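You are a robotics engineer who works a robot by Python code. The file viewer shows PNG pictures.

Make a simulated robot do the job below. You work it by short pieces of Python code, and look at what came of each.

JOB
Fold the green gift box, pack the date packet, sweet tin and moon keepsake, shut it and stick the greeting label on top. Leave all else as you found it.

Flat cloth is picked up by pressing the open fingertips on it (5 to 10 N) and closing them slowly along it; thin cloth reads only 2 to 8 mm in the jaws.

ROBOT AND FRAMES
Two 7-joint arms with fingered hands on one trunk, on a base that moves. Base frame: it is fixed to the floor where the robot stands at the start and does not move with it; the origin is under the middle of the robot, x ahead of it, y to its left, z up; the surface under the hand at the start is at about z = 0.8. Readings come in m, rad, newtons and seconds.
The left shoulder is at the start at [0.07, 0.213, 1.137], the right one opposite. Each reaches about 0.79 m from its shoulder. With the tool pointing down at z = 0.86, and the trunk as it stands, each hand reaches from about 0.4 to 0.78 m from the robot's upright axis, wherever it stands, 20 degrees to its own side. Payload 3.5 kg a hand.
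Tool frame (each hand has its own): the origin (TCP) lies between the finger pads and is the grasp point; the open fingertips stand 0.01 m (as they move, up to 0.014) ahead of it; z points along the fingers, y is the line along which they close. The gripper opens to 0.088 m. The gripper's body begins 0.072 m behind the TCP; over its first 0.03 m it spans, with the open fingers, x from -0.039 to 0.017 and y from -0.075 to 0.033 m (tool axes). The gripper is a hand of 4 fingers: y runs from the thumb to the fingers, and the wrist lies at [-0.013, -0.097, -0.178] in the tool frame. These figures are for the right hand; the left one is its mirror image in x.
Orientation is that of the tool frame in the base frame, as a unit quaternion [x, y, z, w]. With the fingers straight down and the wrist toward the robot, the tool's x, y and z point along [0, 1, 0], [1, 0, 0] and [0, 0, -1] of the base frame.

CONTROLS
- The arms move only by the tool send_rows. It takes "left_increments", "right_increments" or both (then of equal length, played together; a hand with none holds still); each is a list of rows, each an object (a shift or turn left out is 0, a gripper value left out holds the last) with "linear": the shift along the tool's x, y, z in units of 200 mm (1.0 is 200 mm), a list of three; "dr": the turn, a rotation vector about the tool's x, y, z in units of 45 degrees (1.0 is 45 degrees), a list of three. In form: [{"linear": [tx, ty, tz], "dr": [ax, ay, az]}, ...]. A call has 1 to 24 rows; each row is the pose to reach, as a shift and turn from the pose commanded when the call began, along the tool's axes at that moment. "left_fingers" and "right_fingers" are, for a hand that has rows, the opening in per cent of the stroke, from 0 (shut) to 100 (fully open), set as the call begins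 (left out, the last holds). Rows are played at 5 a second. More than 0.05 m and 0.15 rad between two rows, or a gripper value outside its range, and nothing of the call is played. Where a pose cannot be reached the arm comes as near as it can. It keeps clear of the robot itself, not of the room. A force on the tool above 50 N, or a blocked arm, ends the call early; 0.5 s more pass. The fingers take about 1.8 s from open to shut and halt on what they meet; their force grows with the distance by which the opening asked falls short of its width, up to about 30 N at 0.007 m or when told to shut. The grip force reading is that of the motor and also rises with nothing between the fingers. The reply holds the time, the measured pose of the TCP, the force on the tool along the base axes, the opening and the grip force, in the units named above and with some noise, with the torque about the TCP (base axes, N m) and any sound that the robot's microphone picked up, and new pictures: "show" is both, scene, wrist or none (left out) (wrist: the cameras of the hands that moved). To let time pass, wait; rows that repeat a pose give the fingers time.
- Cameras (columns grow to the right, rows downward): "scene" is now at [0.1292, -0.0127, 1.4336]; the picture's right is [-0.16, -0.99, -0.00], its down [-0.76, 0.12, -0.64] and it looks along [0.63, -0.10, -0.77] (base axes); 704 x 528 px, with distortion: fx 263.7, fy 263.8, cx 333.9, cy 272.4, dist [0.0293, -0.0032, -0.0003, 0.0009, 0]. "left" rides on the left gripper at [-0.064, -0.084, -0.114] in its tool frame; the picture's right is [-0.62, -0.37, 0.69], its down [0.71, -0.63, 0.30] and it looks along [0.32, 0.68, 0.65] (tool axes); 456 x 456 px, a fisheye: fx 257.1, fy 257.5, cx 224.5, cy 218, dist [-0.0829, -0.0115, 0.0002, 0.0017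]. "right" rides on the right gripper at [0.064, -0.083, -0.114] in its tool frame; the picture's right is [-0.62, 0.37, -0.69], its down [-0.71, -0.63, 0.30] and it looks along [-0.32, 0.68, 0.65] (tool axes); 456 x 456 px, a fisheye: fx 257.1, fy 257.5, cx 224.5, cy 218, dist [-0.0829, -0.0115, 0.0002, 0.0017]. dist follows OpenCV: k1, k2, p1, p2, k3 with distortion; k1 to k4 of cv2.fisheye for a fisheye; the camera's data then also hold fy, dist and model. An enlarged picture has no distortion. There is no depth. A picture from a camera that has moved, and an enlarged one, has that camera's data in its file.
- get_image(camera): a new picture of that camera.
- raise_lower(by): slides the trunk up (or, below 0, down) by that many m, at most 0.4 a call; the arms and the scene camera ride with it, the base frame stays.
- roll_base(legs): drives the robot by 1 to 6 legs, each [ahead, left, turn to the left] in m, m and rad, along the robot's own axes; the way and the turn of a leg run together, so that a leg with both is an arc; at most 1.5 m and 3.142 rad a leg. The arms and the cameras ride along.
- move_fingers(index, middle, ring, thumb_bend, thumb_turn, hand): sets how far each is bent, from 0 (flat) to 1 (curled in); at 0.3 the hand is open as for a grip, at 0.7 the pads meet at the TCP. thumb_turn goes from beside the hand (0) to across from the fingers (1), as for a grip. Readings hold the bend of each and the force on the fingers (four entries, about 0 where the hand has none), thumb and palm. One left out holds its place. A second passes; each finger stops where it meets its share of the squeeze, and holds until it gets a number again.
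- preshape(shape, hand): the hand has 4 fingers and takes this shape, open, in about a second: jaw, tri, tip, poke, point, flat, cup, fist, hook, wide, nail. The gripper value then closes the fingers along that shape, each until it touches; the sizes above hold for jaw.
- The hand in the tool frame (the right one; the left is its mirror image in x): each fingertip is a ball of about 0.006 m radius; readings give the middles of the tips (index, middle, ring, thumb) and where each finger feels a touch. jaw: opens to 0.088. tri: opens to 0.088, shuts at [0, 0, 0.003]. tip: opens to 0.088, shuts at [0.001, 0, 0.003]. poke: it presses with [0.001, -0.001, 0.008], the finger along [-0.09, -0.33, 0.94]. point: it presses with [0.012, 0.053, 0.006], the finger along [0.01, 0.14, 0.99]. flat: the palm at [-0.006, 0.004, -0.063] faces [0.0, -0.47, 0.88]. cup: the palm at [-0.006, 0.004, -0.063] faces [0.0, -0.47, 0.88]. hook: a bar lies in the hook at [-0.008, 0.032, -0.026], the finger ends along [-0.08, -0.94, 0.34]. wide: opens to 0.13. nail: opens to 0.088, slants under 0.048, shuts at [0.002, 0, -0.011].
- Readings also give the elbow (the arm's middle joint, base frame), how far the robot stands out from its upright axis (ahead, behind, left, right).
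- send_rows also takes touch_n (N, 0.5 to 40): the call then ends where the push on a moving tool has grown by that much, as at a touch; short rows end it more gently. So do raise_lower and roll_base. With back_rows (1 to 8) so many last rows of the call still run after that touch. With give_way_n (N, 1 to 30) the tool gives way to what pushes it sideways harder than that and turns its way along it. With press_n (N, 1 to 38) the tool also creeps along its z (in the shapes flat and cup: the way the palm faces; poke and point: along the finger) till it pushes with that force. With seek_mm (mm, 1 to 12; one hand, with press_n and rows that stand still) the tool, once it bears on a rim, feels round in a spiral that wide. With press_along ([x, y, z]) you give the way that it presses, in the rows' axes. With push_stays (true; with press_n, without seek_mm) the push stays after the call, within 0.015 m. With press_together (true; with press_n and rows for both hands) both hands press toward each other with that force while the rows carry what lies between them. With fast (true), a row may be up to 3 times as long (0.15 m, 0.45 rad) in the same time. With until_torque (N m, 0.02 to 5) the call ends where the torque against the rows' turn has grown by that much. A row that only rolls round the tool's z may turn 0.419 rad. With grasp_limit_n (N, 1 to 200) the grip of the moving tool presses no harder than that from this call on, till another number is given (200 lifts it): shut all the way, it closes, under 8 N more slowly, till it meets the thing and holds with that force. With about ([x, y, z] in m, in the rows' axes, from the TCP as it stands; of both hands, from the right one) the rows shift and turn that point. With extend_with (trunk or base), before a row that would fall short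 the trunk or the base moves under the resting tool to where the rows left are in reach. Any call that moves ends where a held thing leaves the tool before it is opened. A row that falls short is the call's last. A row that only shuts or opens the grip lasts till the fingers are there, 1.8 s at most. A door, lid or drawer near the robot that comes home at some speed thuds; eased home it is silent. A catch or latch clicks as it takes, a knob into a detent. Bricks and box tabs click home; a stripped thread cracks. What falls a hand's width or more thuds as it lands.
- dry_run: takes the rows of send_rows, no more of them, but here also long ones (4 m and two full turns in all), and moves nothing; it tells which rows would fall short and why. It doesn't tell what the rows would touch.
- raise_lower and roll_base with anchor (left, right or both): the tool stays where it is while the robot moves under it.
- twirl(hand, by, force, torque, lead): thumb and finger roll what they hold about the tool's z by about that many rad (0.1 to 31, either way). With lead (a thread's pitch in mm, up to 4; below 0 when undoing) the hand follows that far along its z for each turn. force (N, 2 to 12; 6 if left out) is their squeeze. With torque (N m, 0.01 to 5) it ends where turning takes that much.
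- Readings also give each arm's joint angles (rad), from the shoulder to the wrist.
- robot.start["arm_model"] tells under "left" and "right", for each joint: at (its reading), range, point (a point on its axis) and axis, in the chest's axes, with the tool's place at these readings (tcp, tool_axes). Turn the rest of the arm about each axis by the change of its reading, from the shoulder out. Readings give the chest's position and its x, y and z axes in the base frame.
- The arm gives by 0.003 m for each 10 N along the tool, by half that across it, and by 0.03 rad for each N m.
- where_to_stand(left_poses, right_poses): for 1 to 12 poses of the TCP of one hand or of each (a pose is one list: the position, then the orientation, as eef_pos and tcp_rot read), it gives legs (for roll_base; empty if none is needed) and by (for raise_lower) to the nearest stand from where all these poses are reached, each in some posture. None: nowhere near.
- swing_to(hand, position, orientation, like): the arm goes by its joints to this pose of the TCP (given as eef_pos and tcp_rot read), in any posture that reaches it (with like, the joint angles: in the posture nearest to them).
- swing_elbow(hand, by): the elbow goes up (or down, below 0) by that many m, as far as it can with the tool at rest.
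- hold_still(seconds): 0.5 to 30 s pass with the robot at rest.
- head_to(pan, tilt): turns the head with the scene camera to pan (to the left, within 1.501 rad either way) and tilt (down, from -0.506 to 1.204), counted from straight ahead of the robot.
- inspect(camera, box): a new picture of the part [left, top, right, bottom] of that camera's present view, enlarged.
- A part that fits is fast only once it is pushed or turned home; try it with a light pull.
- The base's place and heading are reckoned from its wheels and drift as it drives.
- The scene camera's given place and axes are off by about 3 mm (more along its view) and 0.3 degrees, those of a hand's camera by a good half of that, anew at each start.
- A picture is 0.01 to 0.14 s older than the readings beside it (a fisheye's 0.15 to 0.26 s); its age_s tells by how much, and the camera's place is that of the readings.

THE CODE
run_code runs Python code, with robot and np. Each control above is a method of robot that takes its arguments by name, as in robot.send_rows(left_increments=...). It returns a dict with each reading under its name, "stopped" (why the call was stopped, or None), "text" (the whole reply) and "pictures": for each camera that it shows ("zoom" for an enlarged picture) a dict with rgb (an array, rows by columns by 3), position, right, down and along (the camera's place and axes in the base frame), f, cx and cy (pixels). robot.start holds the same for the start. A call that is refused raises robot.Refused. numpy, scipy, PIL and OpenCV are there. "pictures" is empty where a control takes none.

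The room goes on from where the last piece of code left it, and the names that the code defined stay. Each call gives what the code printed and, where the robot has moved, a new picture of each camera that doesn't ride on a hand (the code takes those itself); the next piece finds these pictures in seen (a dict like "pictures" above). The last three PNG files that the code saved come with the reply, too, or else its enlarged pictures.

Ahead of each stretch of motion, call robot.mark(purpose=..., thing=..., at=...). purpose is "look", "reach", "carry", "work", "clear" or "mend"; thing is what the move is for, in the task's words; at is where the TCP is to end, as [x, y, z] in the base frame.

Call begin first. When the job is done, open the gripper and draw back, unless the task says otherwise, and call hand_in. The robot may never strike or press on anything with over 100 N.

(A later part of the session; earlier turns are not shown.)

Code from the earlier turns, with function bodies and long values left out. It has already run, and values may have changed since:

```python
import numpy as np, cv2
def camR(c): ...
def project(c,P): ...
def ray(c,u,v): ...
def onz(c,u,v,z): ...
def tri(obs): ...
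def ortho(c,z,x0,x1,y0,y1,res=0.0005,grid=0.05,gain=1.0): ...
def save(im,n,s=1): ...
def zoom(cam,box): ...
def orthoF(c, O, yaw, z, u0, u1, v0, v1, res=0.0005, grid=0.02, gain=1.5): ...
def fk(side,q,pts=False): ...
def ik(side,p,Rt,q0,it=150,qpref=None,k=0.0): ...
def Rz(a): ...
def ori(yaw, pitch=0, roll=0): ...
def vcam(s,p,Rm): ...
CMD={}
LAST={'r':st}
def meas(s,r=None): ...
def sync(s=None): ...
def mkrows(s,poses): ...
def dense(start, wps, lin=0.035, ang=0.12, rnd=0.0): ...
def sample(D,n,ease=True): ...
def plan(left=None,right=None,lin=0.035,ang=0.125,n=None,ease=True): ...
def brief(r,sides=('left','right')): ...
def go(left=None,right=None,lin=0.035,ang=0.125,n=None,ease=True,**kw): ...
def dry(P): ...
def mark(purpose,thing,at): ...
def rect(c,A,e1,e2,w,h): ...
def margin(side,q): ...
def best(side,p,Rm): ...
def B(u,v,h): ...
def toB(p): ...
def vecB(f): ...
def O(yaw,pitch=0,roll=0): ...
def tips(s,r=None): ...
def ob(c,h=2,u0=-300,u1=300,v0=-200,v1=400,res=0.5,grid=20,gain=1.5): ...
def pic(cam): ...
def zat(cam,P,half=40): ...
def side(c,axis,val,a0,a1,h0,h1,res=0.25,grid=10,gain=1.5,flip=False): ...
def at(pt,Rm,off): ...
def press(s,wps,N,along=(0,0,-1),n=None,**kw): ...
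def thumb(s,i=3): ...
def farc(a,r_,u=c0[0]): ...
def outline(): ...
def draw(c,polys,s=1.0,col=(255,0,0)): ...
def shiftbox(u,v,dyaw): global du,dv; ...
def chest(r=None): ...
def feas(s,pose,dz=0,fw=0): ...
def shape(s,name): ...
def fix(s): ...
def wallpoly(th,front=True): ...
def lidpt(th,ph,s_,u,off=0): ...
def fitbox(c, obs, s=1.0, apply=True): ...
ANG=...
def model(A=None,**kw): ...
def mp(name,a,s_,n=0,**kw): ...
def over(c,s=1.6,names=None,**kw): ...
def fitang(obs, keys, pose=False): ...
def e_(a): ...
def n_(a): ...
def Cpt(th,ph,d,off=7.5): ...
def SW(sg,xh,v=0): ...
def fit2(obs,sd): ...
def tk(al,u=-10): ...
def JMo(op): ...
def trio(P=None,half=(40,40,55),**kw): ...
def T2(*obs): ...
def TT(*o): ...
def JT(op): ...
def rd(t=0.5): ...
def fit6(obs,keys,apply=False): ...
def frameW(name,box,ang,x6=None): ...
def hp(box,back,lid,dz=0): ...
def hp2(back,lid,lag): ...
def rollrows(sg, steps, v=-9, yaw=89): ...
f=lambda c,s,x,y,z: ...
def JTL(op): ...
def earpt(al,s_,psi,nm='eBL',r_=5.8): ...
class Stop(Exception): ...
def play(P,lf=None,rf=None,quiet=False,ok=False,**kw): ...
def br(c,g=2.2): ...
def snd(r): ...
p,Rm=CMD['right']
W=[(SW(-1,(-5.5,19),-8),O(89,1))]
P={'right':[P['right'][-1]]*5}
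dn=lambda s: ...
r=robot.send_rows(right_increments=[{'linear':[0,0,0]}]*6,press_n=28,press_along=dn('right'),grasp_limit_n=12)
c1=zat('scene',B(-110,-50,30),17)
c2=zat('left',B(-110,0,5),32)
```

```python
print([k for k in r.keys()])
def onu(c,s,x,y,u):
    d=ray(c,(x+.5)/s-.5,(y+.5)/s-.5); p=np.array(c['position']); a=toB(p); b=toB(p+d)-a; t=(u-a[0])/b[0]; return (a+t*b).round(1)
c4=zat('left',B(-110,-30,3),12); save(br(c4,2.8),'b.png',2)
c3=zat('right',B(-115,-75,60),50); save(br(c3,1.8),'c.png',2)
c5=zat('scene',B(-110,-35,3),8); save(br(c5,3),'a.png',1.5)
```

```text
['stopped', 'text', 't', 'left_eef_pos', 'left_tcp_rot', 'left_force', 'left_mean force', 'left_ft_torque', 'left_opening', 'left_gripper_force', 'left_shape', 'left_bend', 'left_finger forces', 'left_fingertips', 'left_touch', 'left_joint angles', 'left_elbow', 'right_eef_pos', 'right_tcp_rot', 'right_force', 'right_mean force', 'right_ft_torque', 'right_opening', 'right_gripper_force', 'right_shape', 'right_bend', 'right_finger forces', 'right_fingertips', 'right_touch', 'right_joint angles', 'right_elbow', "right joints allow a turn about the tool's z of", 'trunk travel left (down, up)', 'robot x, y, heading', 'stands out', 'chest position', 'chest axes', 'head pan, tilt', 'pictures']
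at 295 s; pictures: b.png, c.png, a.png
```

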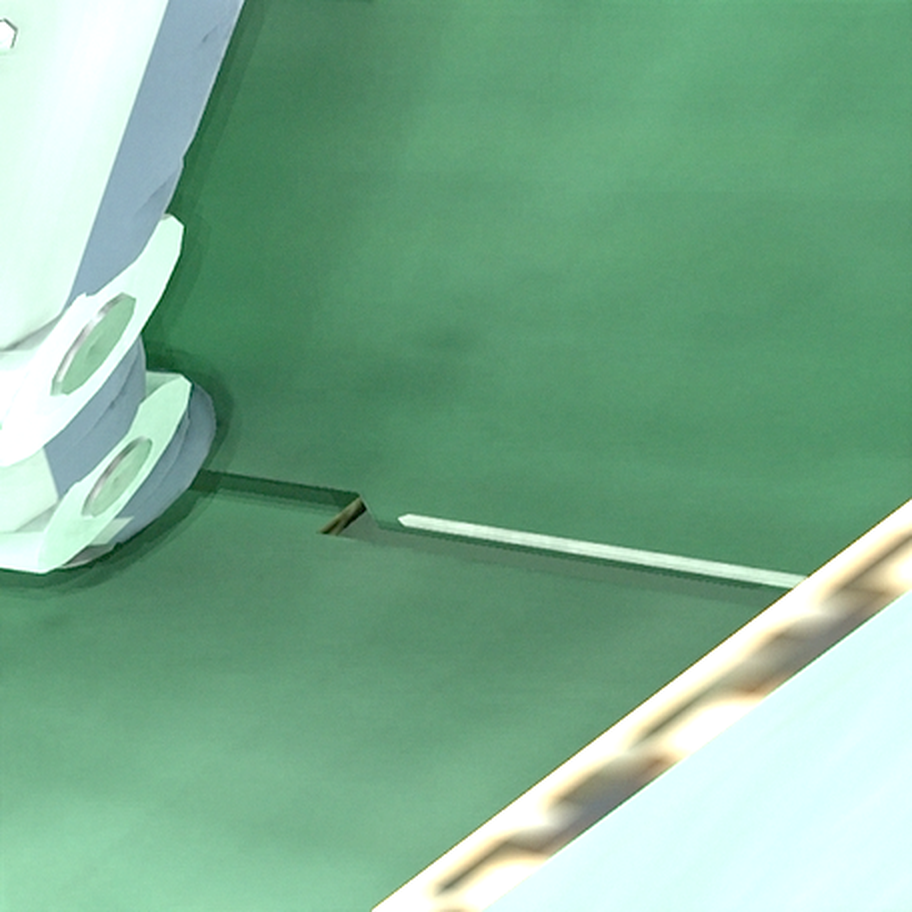

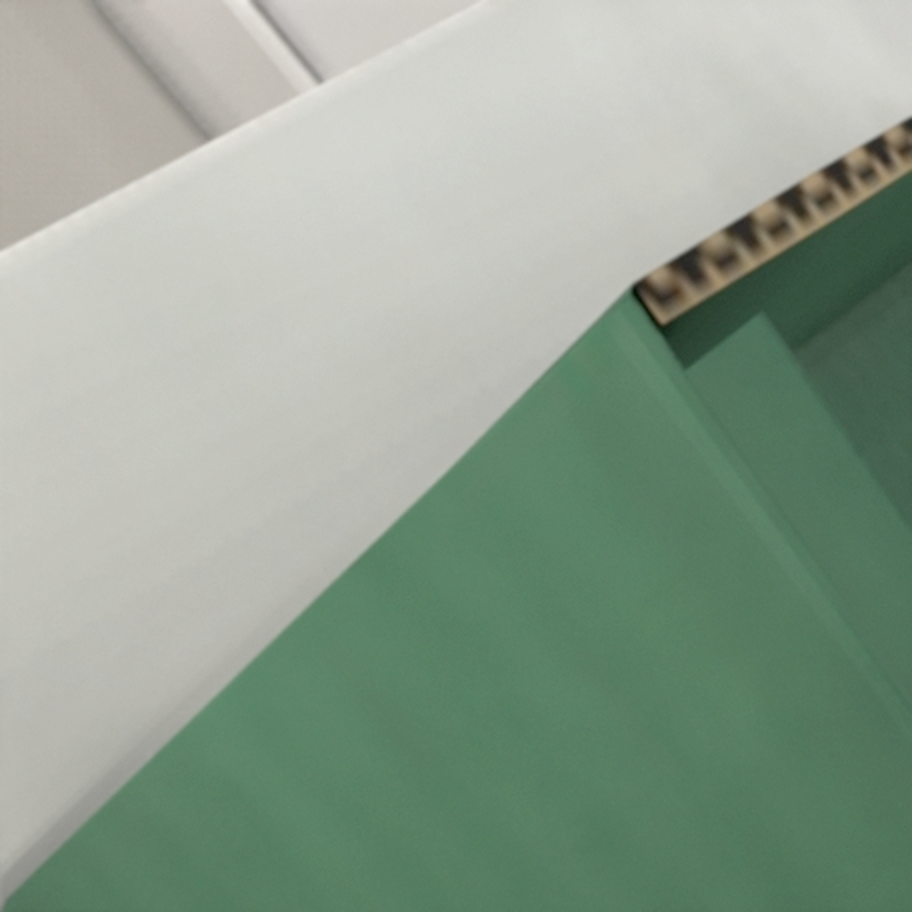

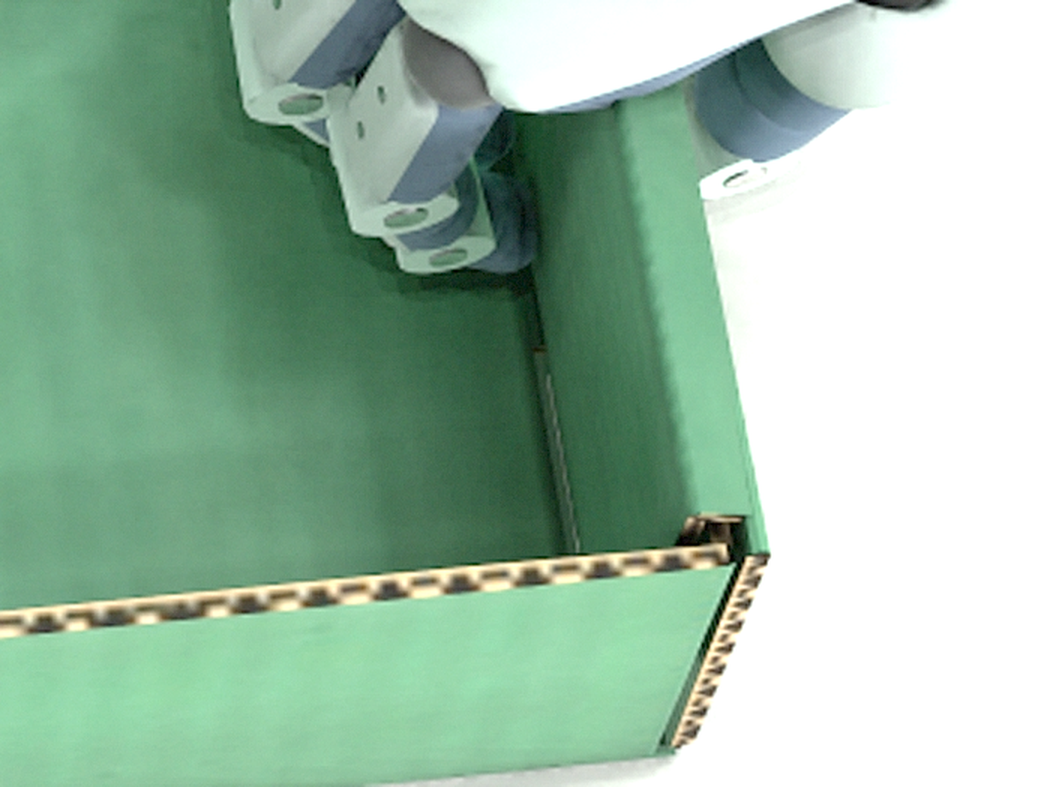

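```python
fix('right'); mid=np.array([0,0.005,0.002]); p,Rm=meas('right'); m0=toB(p+Rm@mid); print(m0)
W=[at(B(m0[0],-8,19.5),O(89,15),mid)]
P=plan(right=W,n=4)
mark('work','green gift box: right wall top',W[-1][0])
r=play(P,rf=21); print(tips('right'),snd(r))
c4=zat('left',B(-110,-30,3),12); save(br(c4,2.8),'c.png',2)
r=robot.send_rows(right_increments=[{'linear':[0,0,0]}]*9,right_fingers=0,press_n=30,press_along=dn('right'),grasp_limit_n=10); LAST['r']=r; sync('right'); brief(r); print(tips('right'),snd(r))
c4=zat('left',B(-110,-30,3),12); save(br(c4,2.8),'a.png',2); c2=zat('left',B(-110,0,5),32); save(br(c2),'b.png',2)
```

```text
[-112.8566151    -7.06422625    8.46221801]
t 296.6 stopped: None
  right p [ 0.5058 -0.2778  0.814 ] err mm [-2.3 -2.2 -6.1] deg 1.2 F [2.1, 2.6, -1.9] open 0.0165 ff [4.0, 0.2, 0.0, 0.0, 2.4, 0.7] q [1.54, 0.46, 0.38, 1.48, -0.44, -0.51, -1.94]
  * left_touch [None, [0.0079, 0.0818, -0.0062], None, [-0.0023, -0.038, -0.0039]]
  * right_touch [[0.0097, 0.0187, -0.0587], None, None, [0.0009, -0.0055, 0.0029]]
  * right joints allow a turn about the tool's z of [5.934, -1.92]
[[-109.1  -13.9   14.2]
 [-109.9   -0.2   15.8]
 [-110.3   12.7   16. ]
 [-130.2  -11.7   11.1]] {}
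t 299.3 stopped: None
  left p [ 0.5212 -0.0611  0.8679] err mm [-1.6  0.7 -5.1] deg 0.2 F [-2.4, -1.1, 6.5] open 0.0959 ff [0.1, 6.2, 0.0, 0.0, 3.4, 0.0] q [1.77, -0.06, 0.63, 2.22, 1.09, 0.78, 0.85]
  right p [ 0.5085 -0.2776  0.8127] err mm [0. 0. 0.] deg 0.0 F [-3.5, -0.8, 29.7] open 0.0108 ff [8.0, 1.8, 1.2, 0.0, 11.4, 22.7] q [1.52, 0.45, 0.39, 1.44, -0.46, -0.52, -1.94]
  * left_mean force [-1.78, -0.78, 7.49]
  * left_touch [None, [0.0059, 0.0834, -0.0061], None, [-0.0099, -0.0358, -0.0037]]
  * right_mean force [-2.94, -1.16, 29.56]
  * right_touch [[0.0087, 0.0193, -0.0594], [-0.0089, 0.0029, 0.0023], [-0.025, 0.0187, -0.0614], [0.0007, -0.0084, 0.0038]]
  * right joints allow a turn about the tool's z of [5.236, -1.92]
[[-110.8  -12.5   13.6]
 [-111.4    1.7   12.7]
 [-112.8   15.5   14.7]
 [-129.5   -8.1    8.2]] {}
at 299 s; pictures: scene, c.png, a.png, b.png
```

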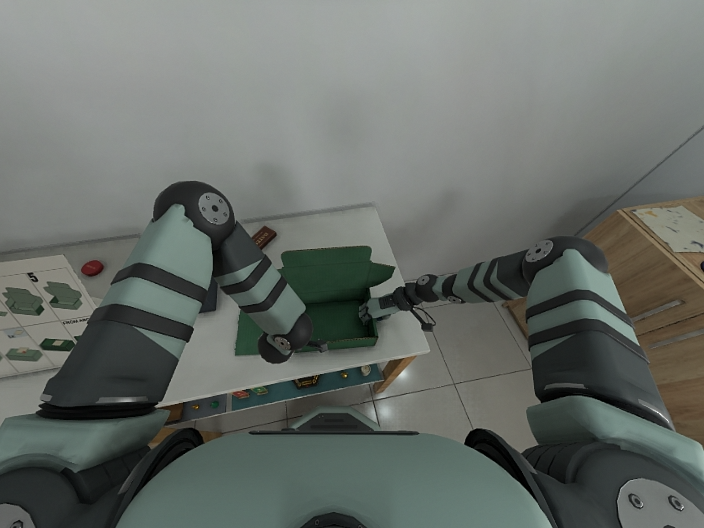

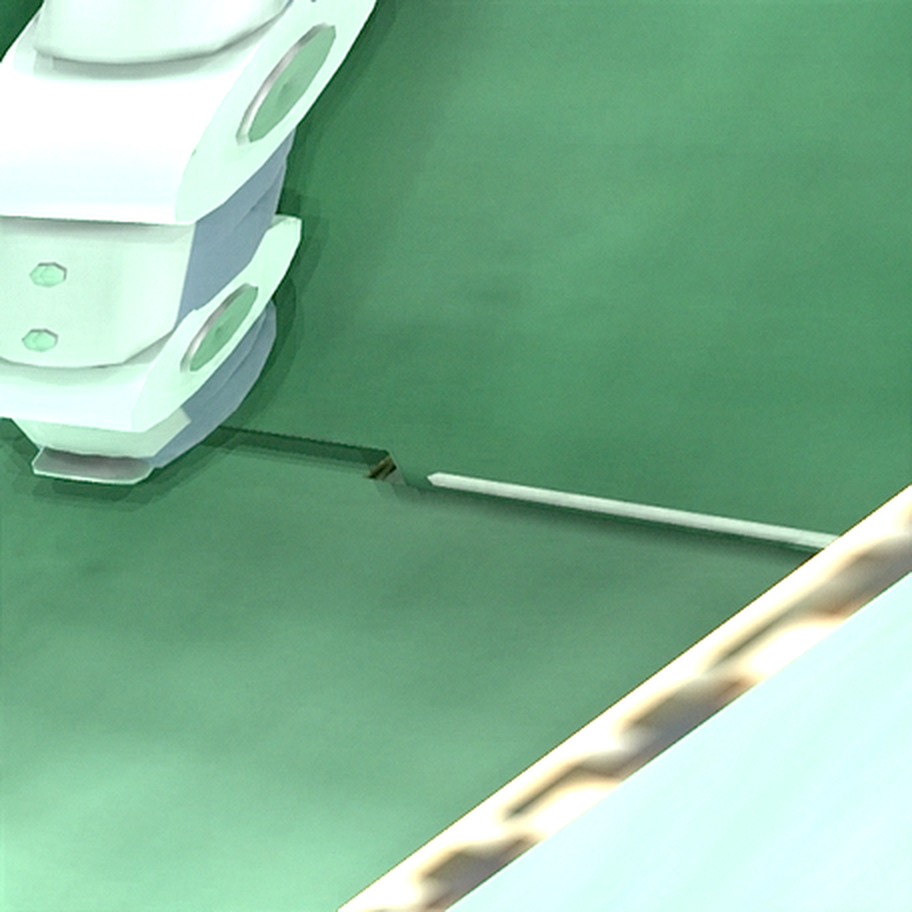

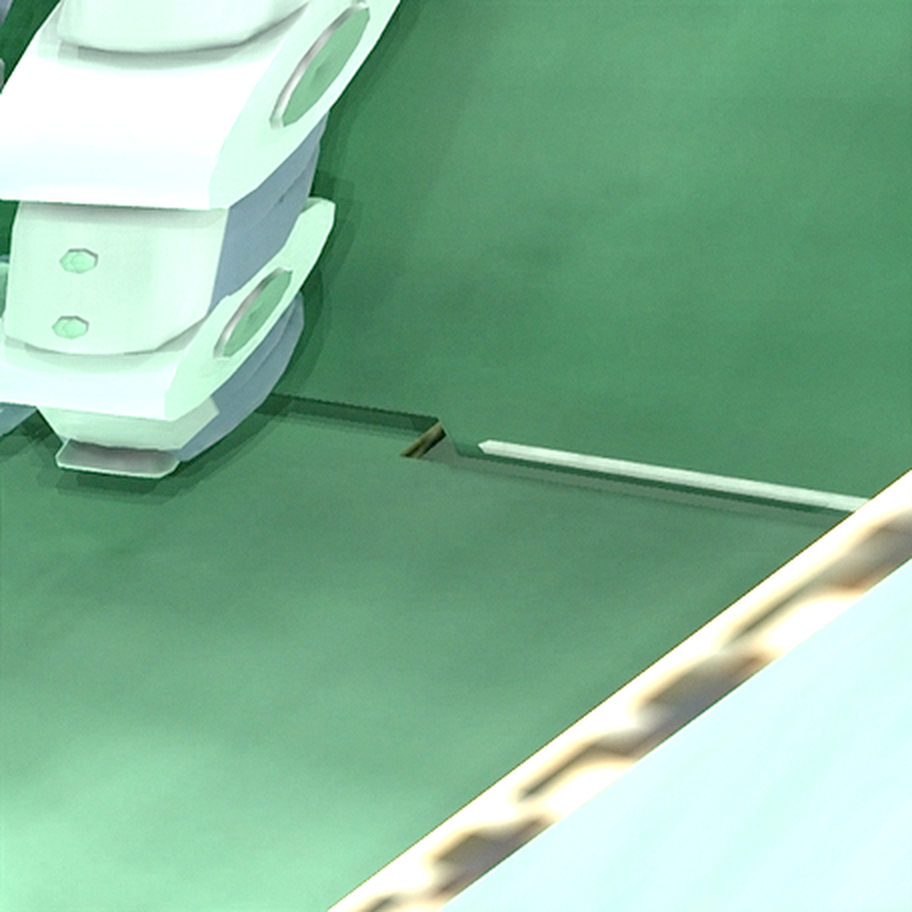

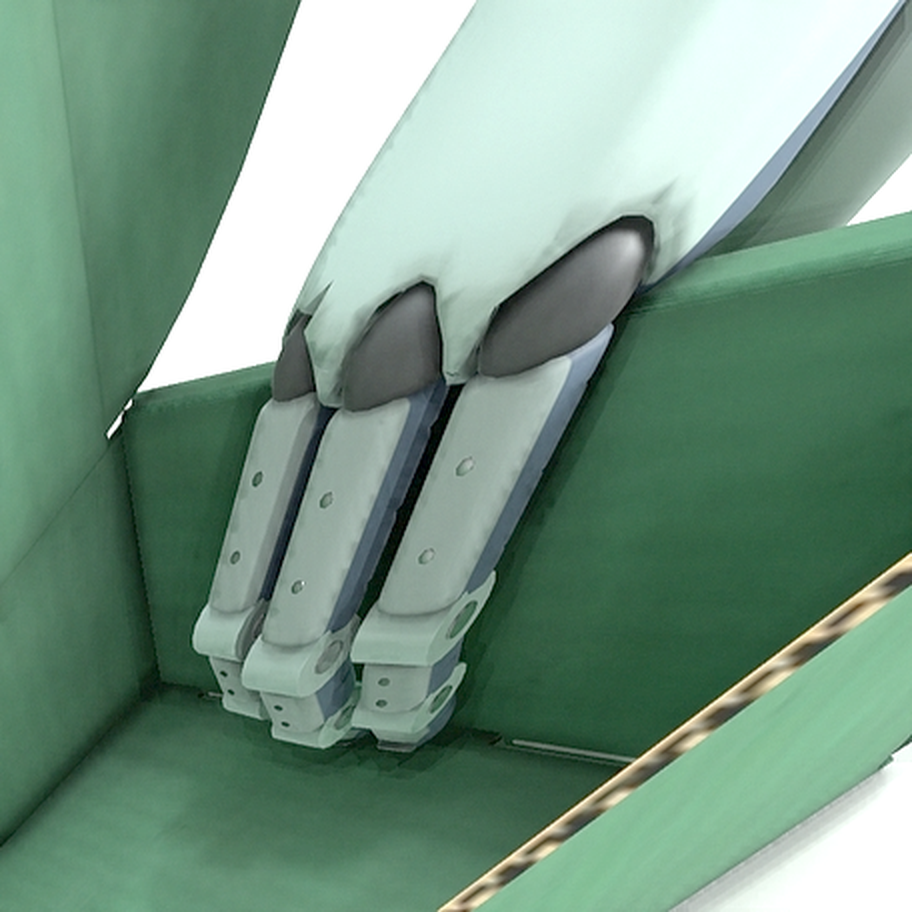

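```python
SOUNDS=[]
def _chk(r,nm):
    t=r.get('text','')
    for l in t.split('\n'):
        if any(w in l.lower() for w in ('sound','click','thud','heard','crack','microphone')): print('  >>>',nm,l); SOUNDS.append((nm,l))
    return r
class RW:
    def __init__(s,rb): s._r=rb
    def __getattr__(s,k):
        a=getattr(s._r,k)
        if callable(a) and k not in ('Refused','mark'): return lambda *x,**kw: _chk(a(*x,**kw),k)
        return a
if not isinstance(robot,RW): robot0=robot; robot=RW(robot0)
print(robot.get_image(camera='scene')['text'][:300])
ca=zat('scene',B(50,0,40),85); ANG.update(front=91,back=90,sideR=90,stripR=85,innerR=95,eFR=90,eBR=90); save(over(ca,1.5),'a.png',1)
```

```text
taken
at 299 s; pictures: a.png
```

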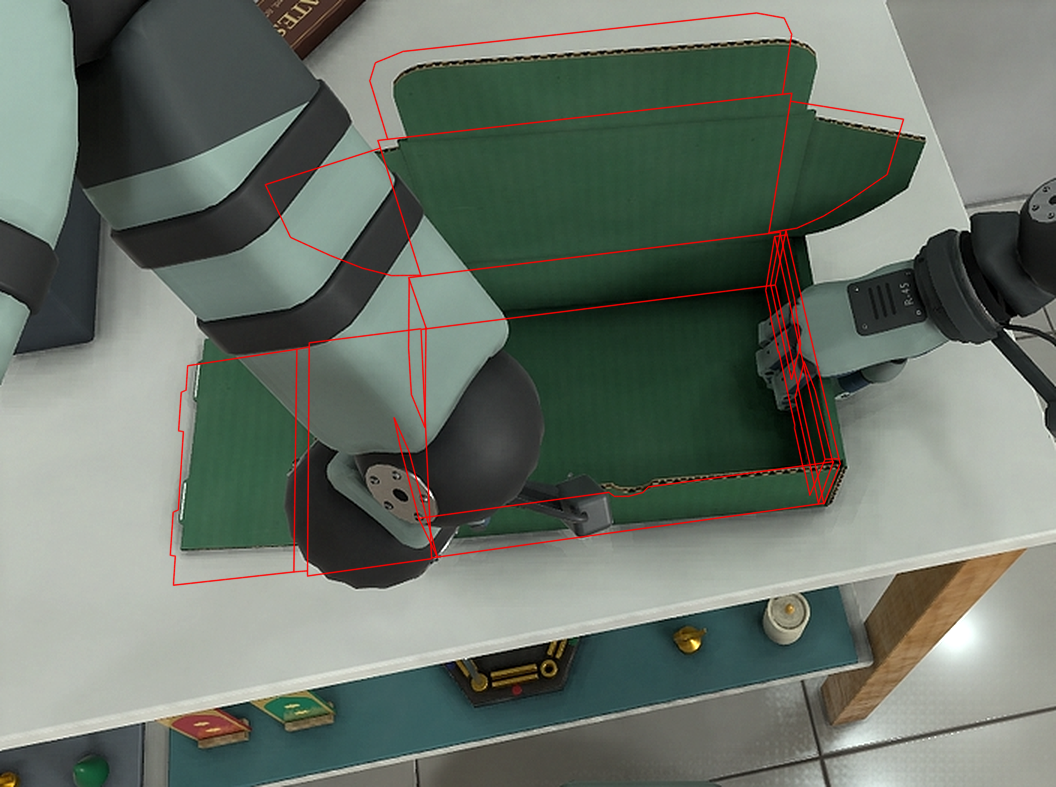

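```python
obs=[(ca,1.5,205,339,'innerL',70,70),(ca,1.5,181,549,'innerL',-70,70),(ca,1.5,845,467,'sideR',-75.5,73),(ca,1.5,828,504,'base',-119,-75),(ca,1.5,805,237,'sideR',75.5,73),(ca,1.5,815,110,'lid',-108,145),(ca,1.5,398,140,'lid',108,145)]
fitang(obs,['lid'],pose=True)
cs=zat('left',B(112,-39,3),30); save(br(cs,2.2),'a.png',2)
c4=zat('left',B(-110,-30,3),12); save(br(c4,2.8),'b.png',2)
c5=zat('scene',B(-110,-35,3),8); save(br(c5,3)[100:400,200:500],'c.png',3)
```

```text
{'lid': 3.2} pose [-6.7   3.74 -3.21] res mm [0.7, -1.5, -0.3, 1.7, -0.1, 0.4, 0.0, 1.8, -1.0, -2.9, 0.4, 0.4, 0.2, -0.4]
{'O': array([ 0.54008829, -0.16813965]), 'yaw': np.float64(-13.727292054137045), 'z': 0.8}
at 299 s; pictures: a.png, b.png, c.png
```

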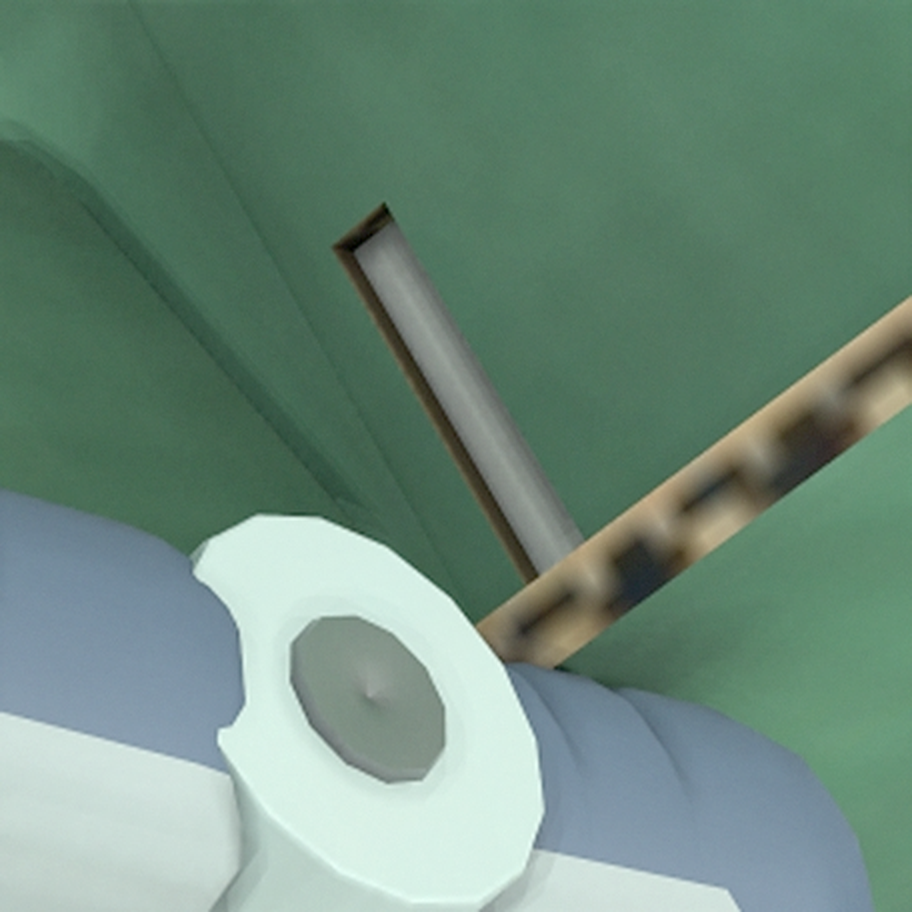

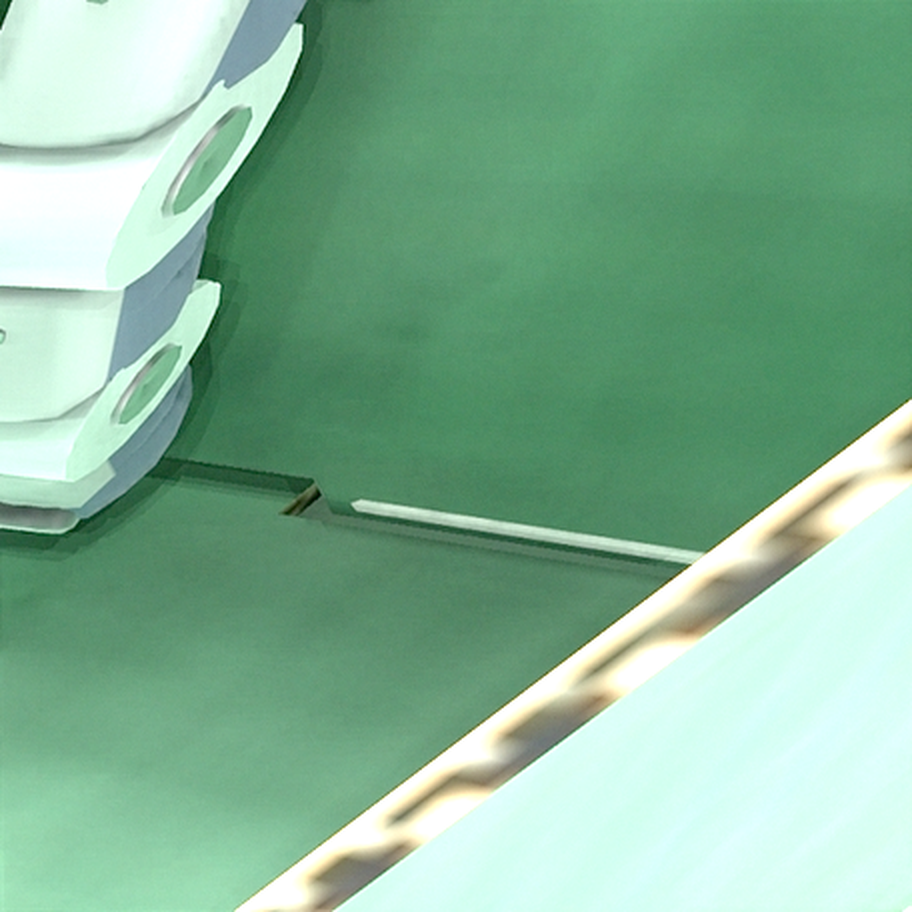

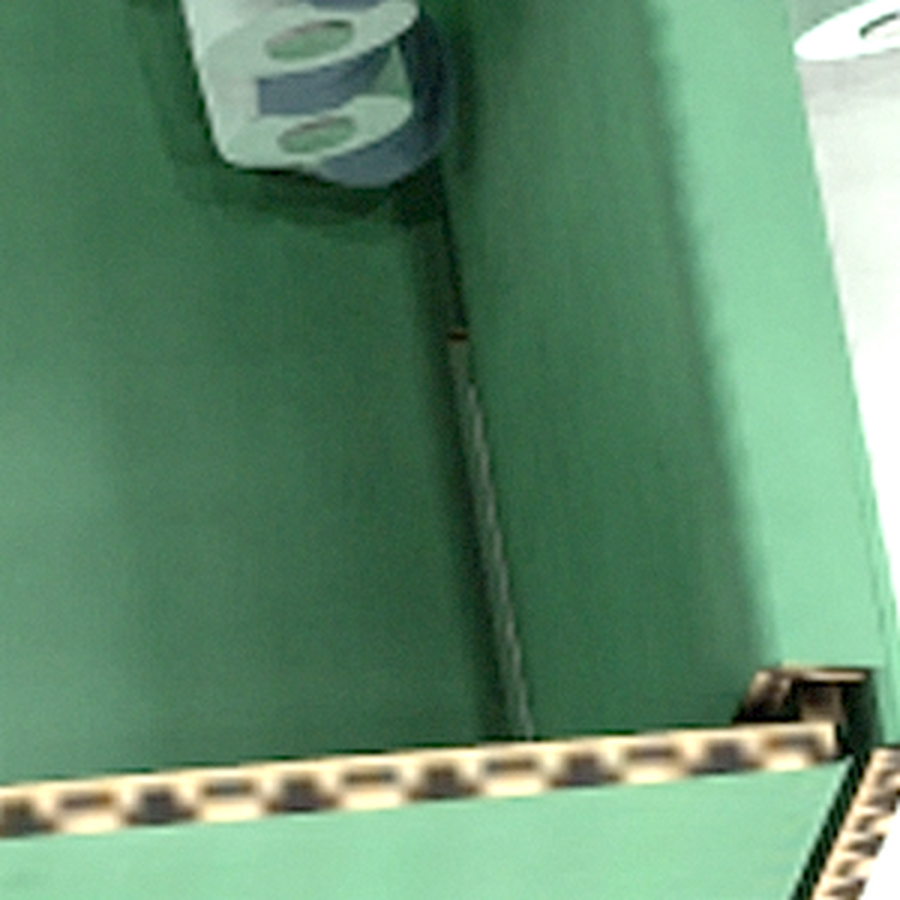

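```python
import inspect as _i
cs_=zat('scene',B(0,0,40),110); cl=pic('left'); cr=pic('right')
save(cs_,'a.png',1.3); save(cl,'b.png',2); save(cr,'c.png',2)
r=LAST['r']; print(tips('left'),tips('right'))
```

```text
[[ 98.   24.5  72. ]
 [111.9  37.9  72.9]
 [130.2  24.9  74.3]
 [ 85.2 -85.6  68. ]] [[-104.9  -10.4   13.6]
 [-104.7    3.8   12.7]
 [-105.3   17.7   14.7]
 [-123.2   -4.9    8.2]]
at 299 s; pictures: a.png, b.png, c.png
```

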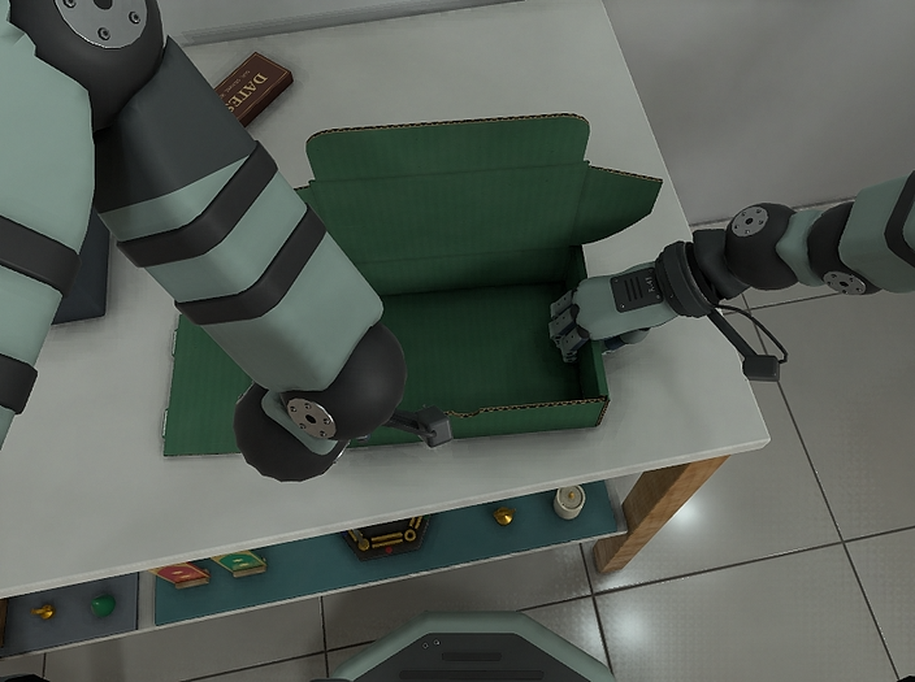

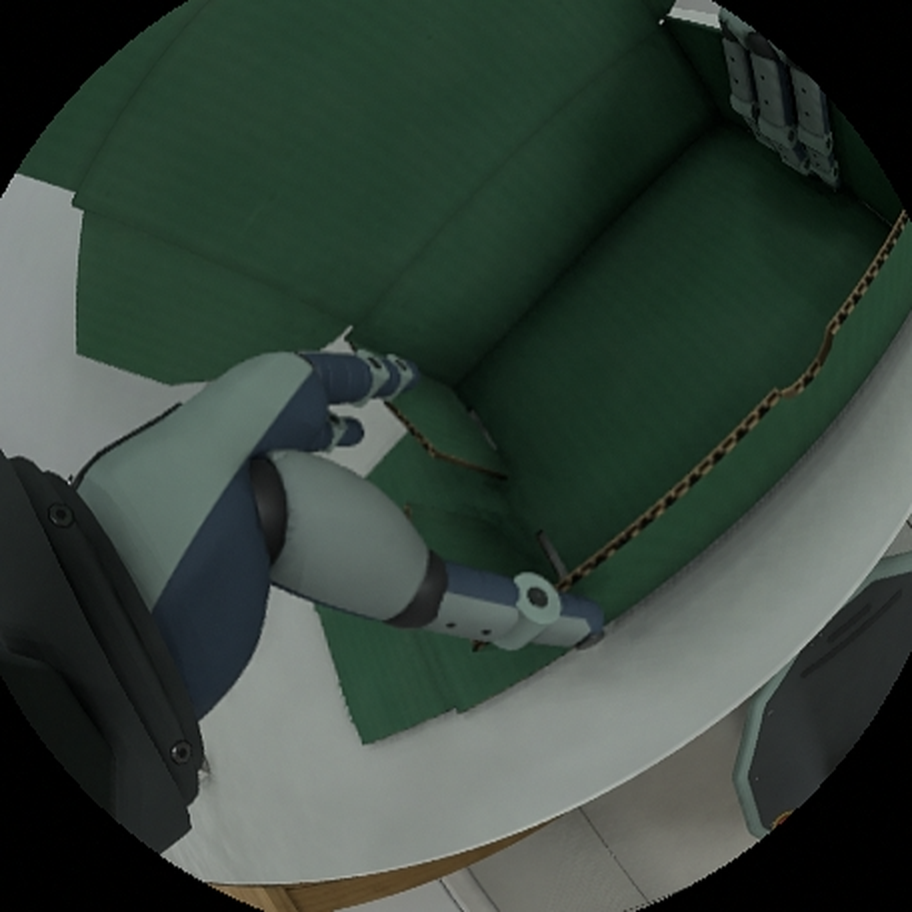

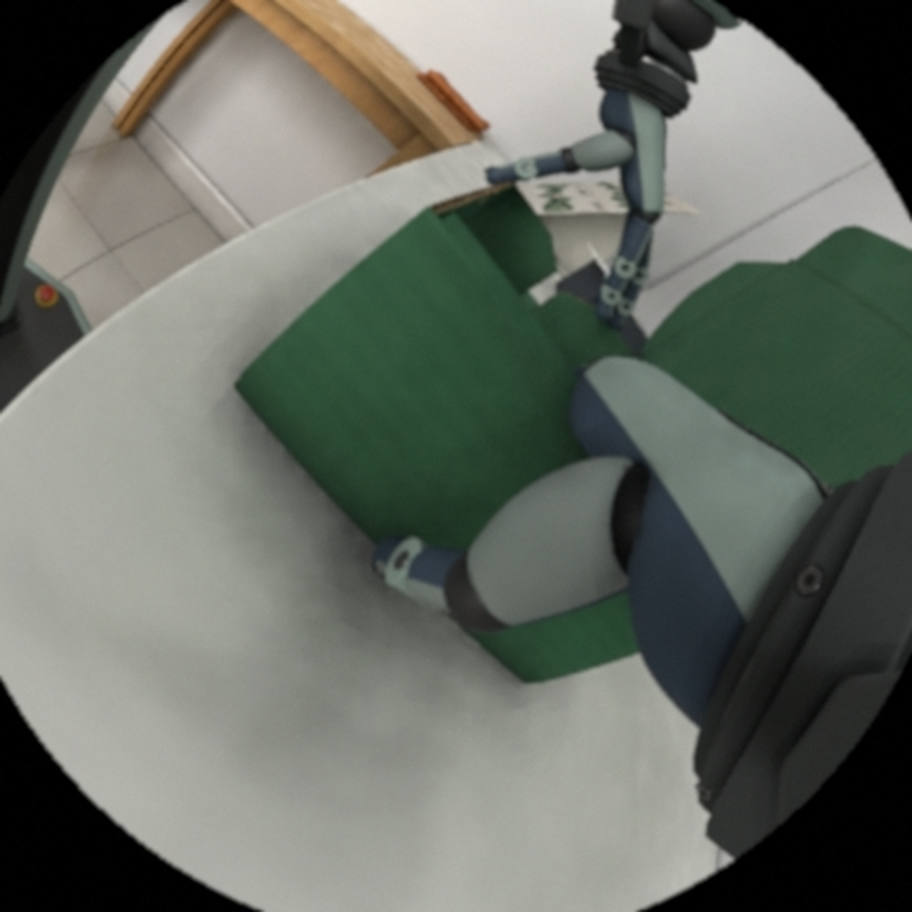

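```python
c4=zat('scene',B(-112,-40,3),16); c5=zat('left',B(-110,40,3),22); c6=zat('left',B(-110,-40,3),22)
save(br(c4,2.0),'a.png',1.5); save(br(c5,2.0),'b.png',2); save(br(c6,2.0),'c.png',2)
print(SOUNDS); print(LAST['r']['text'])
```

```text
[]
t: 299.3
left_eef_pos: [0.5212, -0.0611, 0.8679]
left_tcp_rot: [0.762, 0.647, -0.02, -0.02]
left_force: [-2.4, -1.1, 6.5]
left_mean force: [-1.78, -0.78, 7.49]
left_ft_torque: [-0.06, -0.5, 0.03]
left_opening: 0.0959
left_gripper_force: 4.3
left_shape: fingers
left_bend: [0.13, 0.06, 0.12, 0.09, 1.0]
left_finger forces: [0.1, 6.2, 0.0, 0.0, 3.4, 0.0]
left_fingertips: [[-0.0068, 0.0676, -0.0079], [0.0061, 0.0819, -0.0097], [0.0253, 0.0703, -0.0105], [-0.011, -0.0428, 0.0024]]
left_touch: [-, [0.0059, 0.0834, -0.0061], -, [-0.0099, -0.0358, -0.0037]]
left_joint angles: [1.77, -0.063, 0.63, 2.215, 1.093, 0.78, 0.846]
left_elbow: [0.5457, 0.0068, 1.2886]
right_eef_pos: [0.5085, -0.2776, 0.8127]
right_tcp_rot: [0.099, 0.987, 0.125, 0.016]
right_force: [-3.5, -0.8, 29.7]
right_mean force: [-2.94, -1.16, 29.56]
right_ft_torque: [-0.3, 0.06, -0.03]
right_opening: 0.0108
right_gripper_force: 10.4
right_shape: jaw
right_bend: [0.7, 0.69, 0.69, 0.65, 1.0]
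right_finger forces: [8.0, 1.8, 1.2, 0.0, 11.4, 22.7]
right_fingertips: [[0.0053, 0.0091, 0.0014], [-0.0089, 0.0085, 0.0023], [-0.0227, 0.0079, 0.0001], [0.0006, -0.0102, 0.002]]
right_touch: [[0.0087, 0.0193, -0.0594], [-0.0089, 0.0029, 0.0023], [-0.025, 0.0187, -0.0614], [0.0007, -0.0084, 0.0038]]
right_joint angles: [1.518, 0.454, 0.391, 1.44, -0.456, -0.525, -1.936]
right_elbow: [0.3631, -0.4712, 1.2137]
right joints allow a turn about the tool's z of: [5.236, -1.92]
trunk travel left (down, up): [-0.819, 0.021]
robot x, y, heading: [0.1446, -0.0489, -0.325]
stands out: [0.491, 0.265, 0.272, 0.405]
chest position: [0.1457, -0.0488, 1.255]
chest axes: [[0.9483, -0.3174, 0.0012], [0.3174, 0.9483, 0.0009], [-0.0014, -0.0004, 1.0]]
head pan, tilt: [0.002, 1.002]
at 299 s; pictures: a.png, b.png, c.png
```

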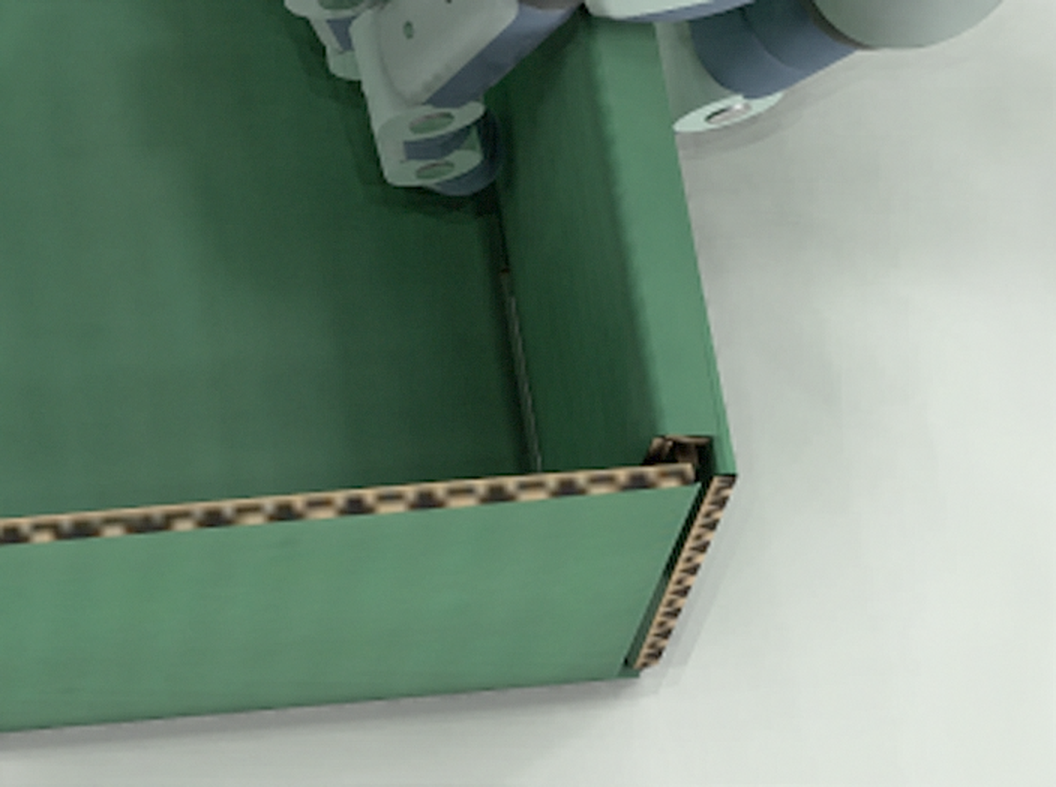

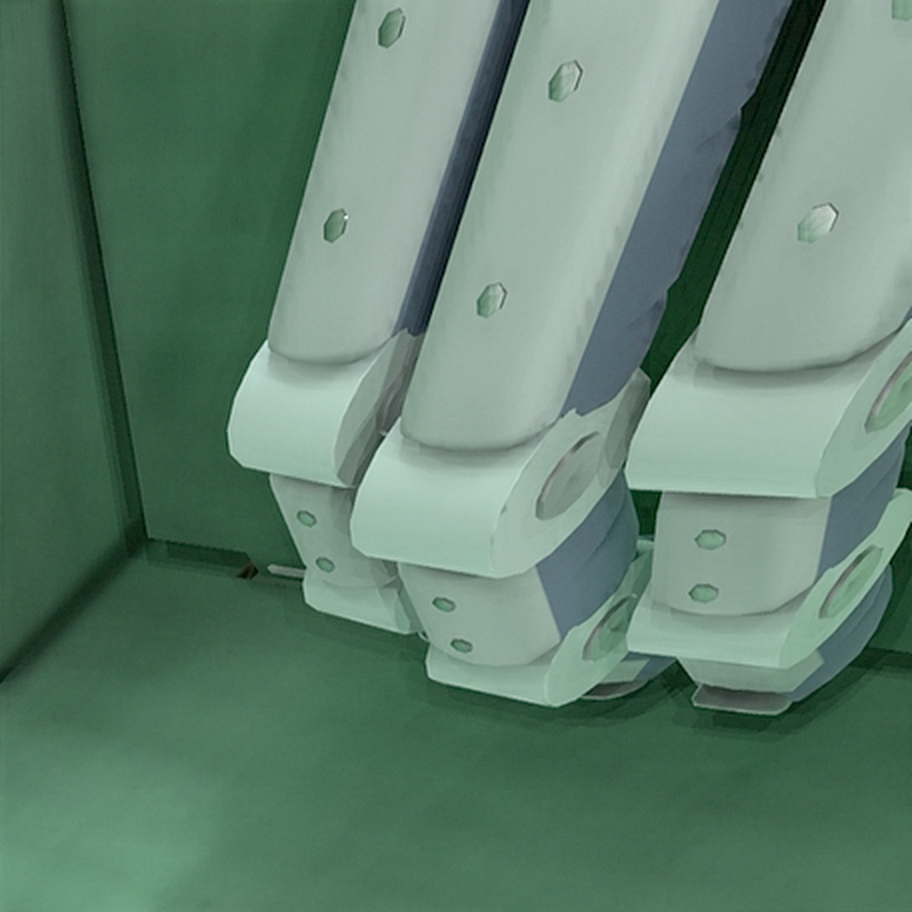

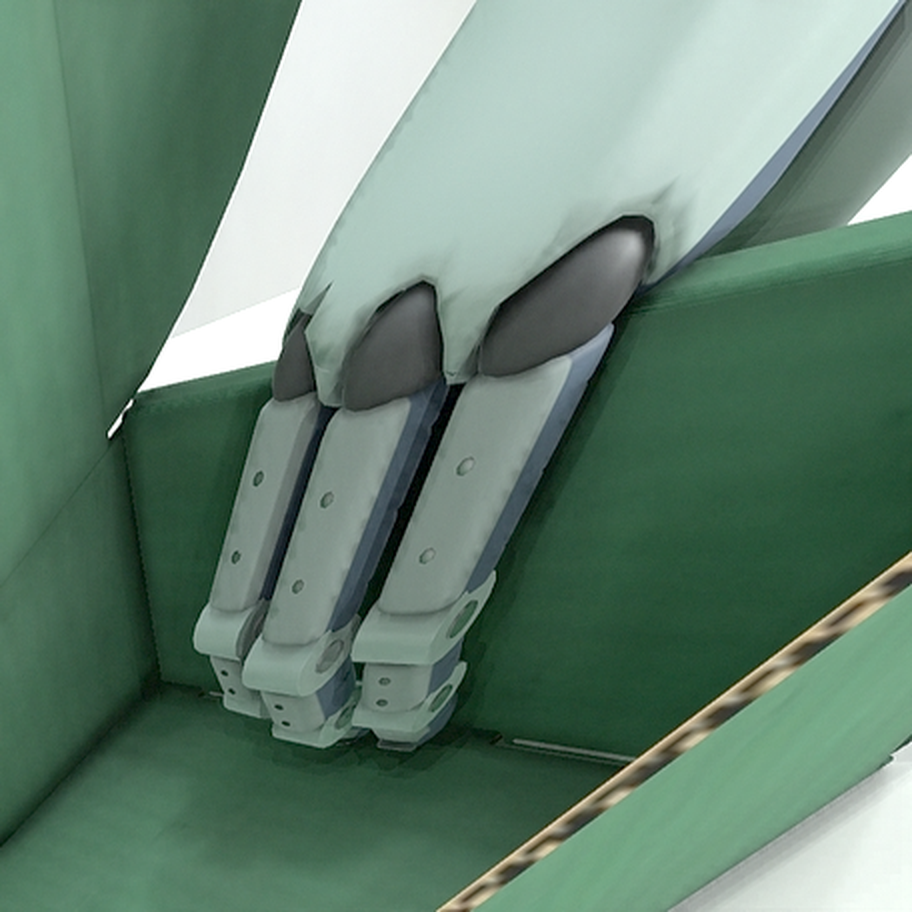

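```python
c7=zat('scene',B(272,-40,3),12); c8=zat('left',B(112,-39,2),26); c9=zat('left',B(-110,-32,3),9)
save(br(c7,1.3),'a.png',1.5); save(br(c8,2.0),'b.png',2); save(br(c9,2.0),'c.png',2)
print(toB(c8['position']))
```

```text
[  29.736475   -114.00108369  185.2       ]
at 299 s; pictures: a.png, b.png, c.png
```

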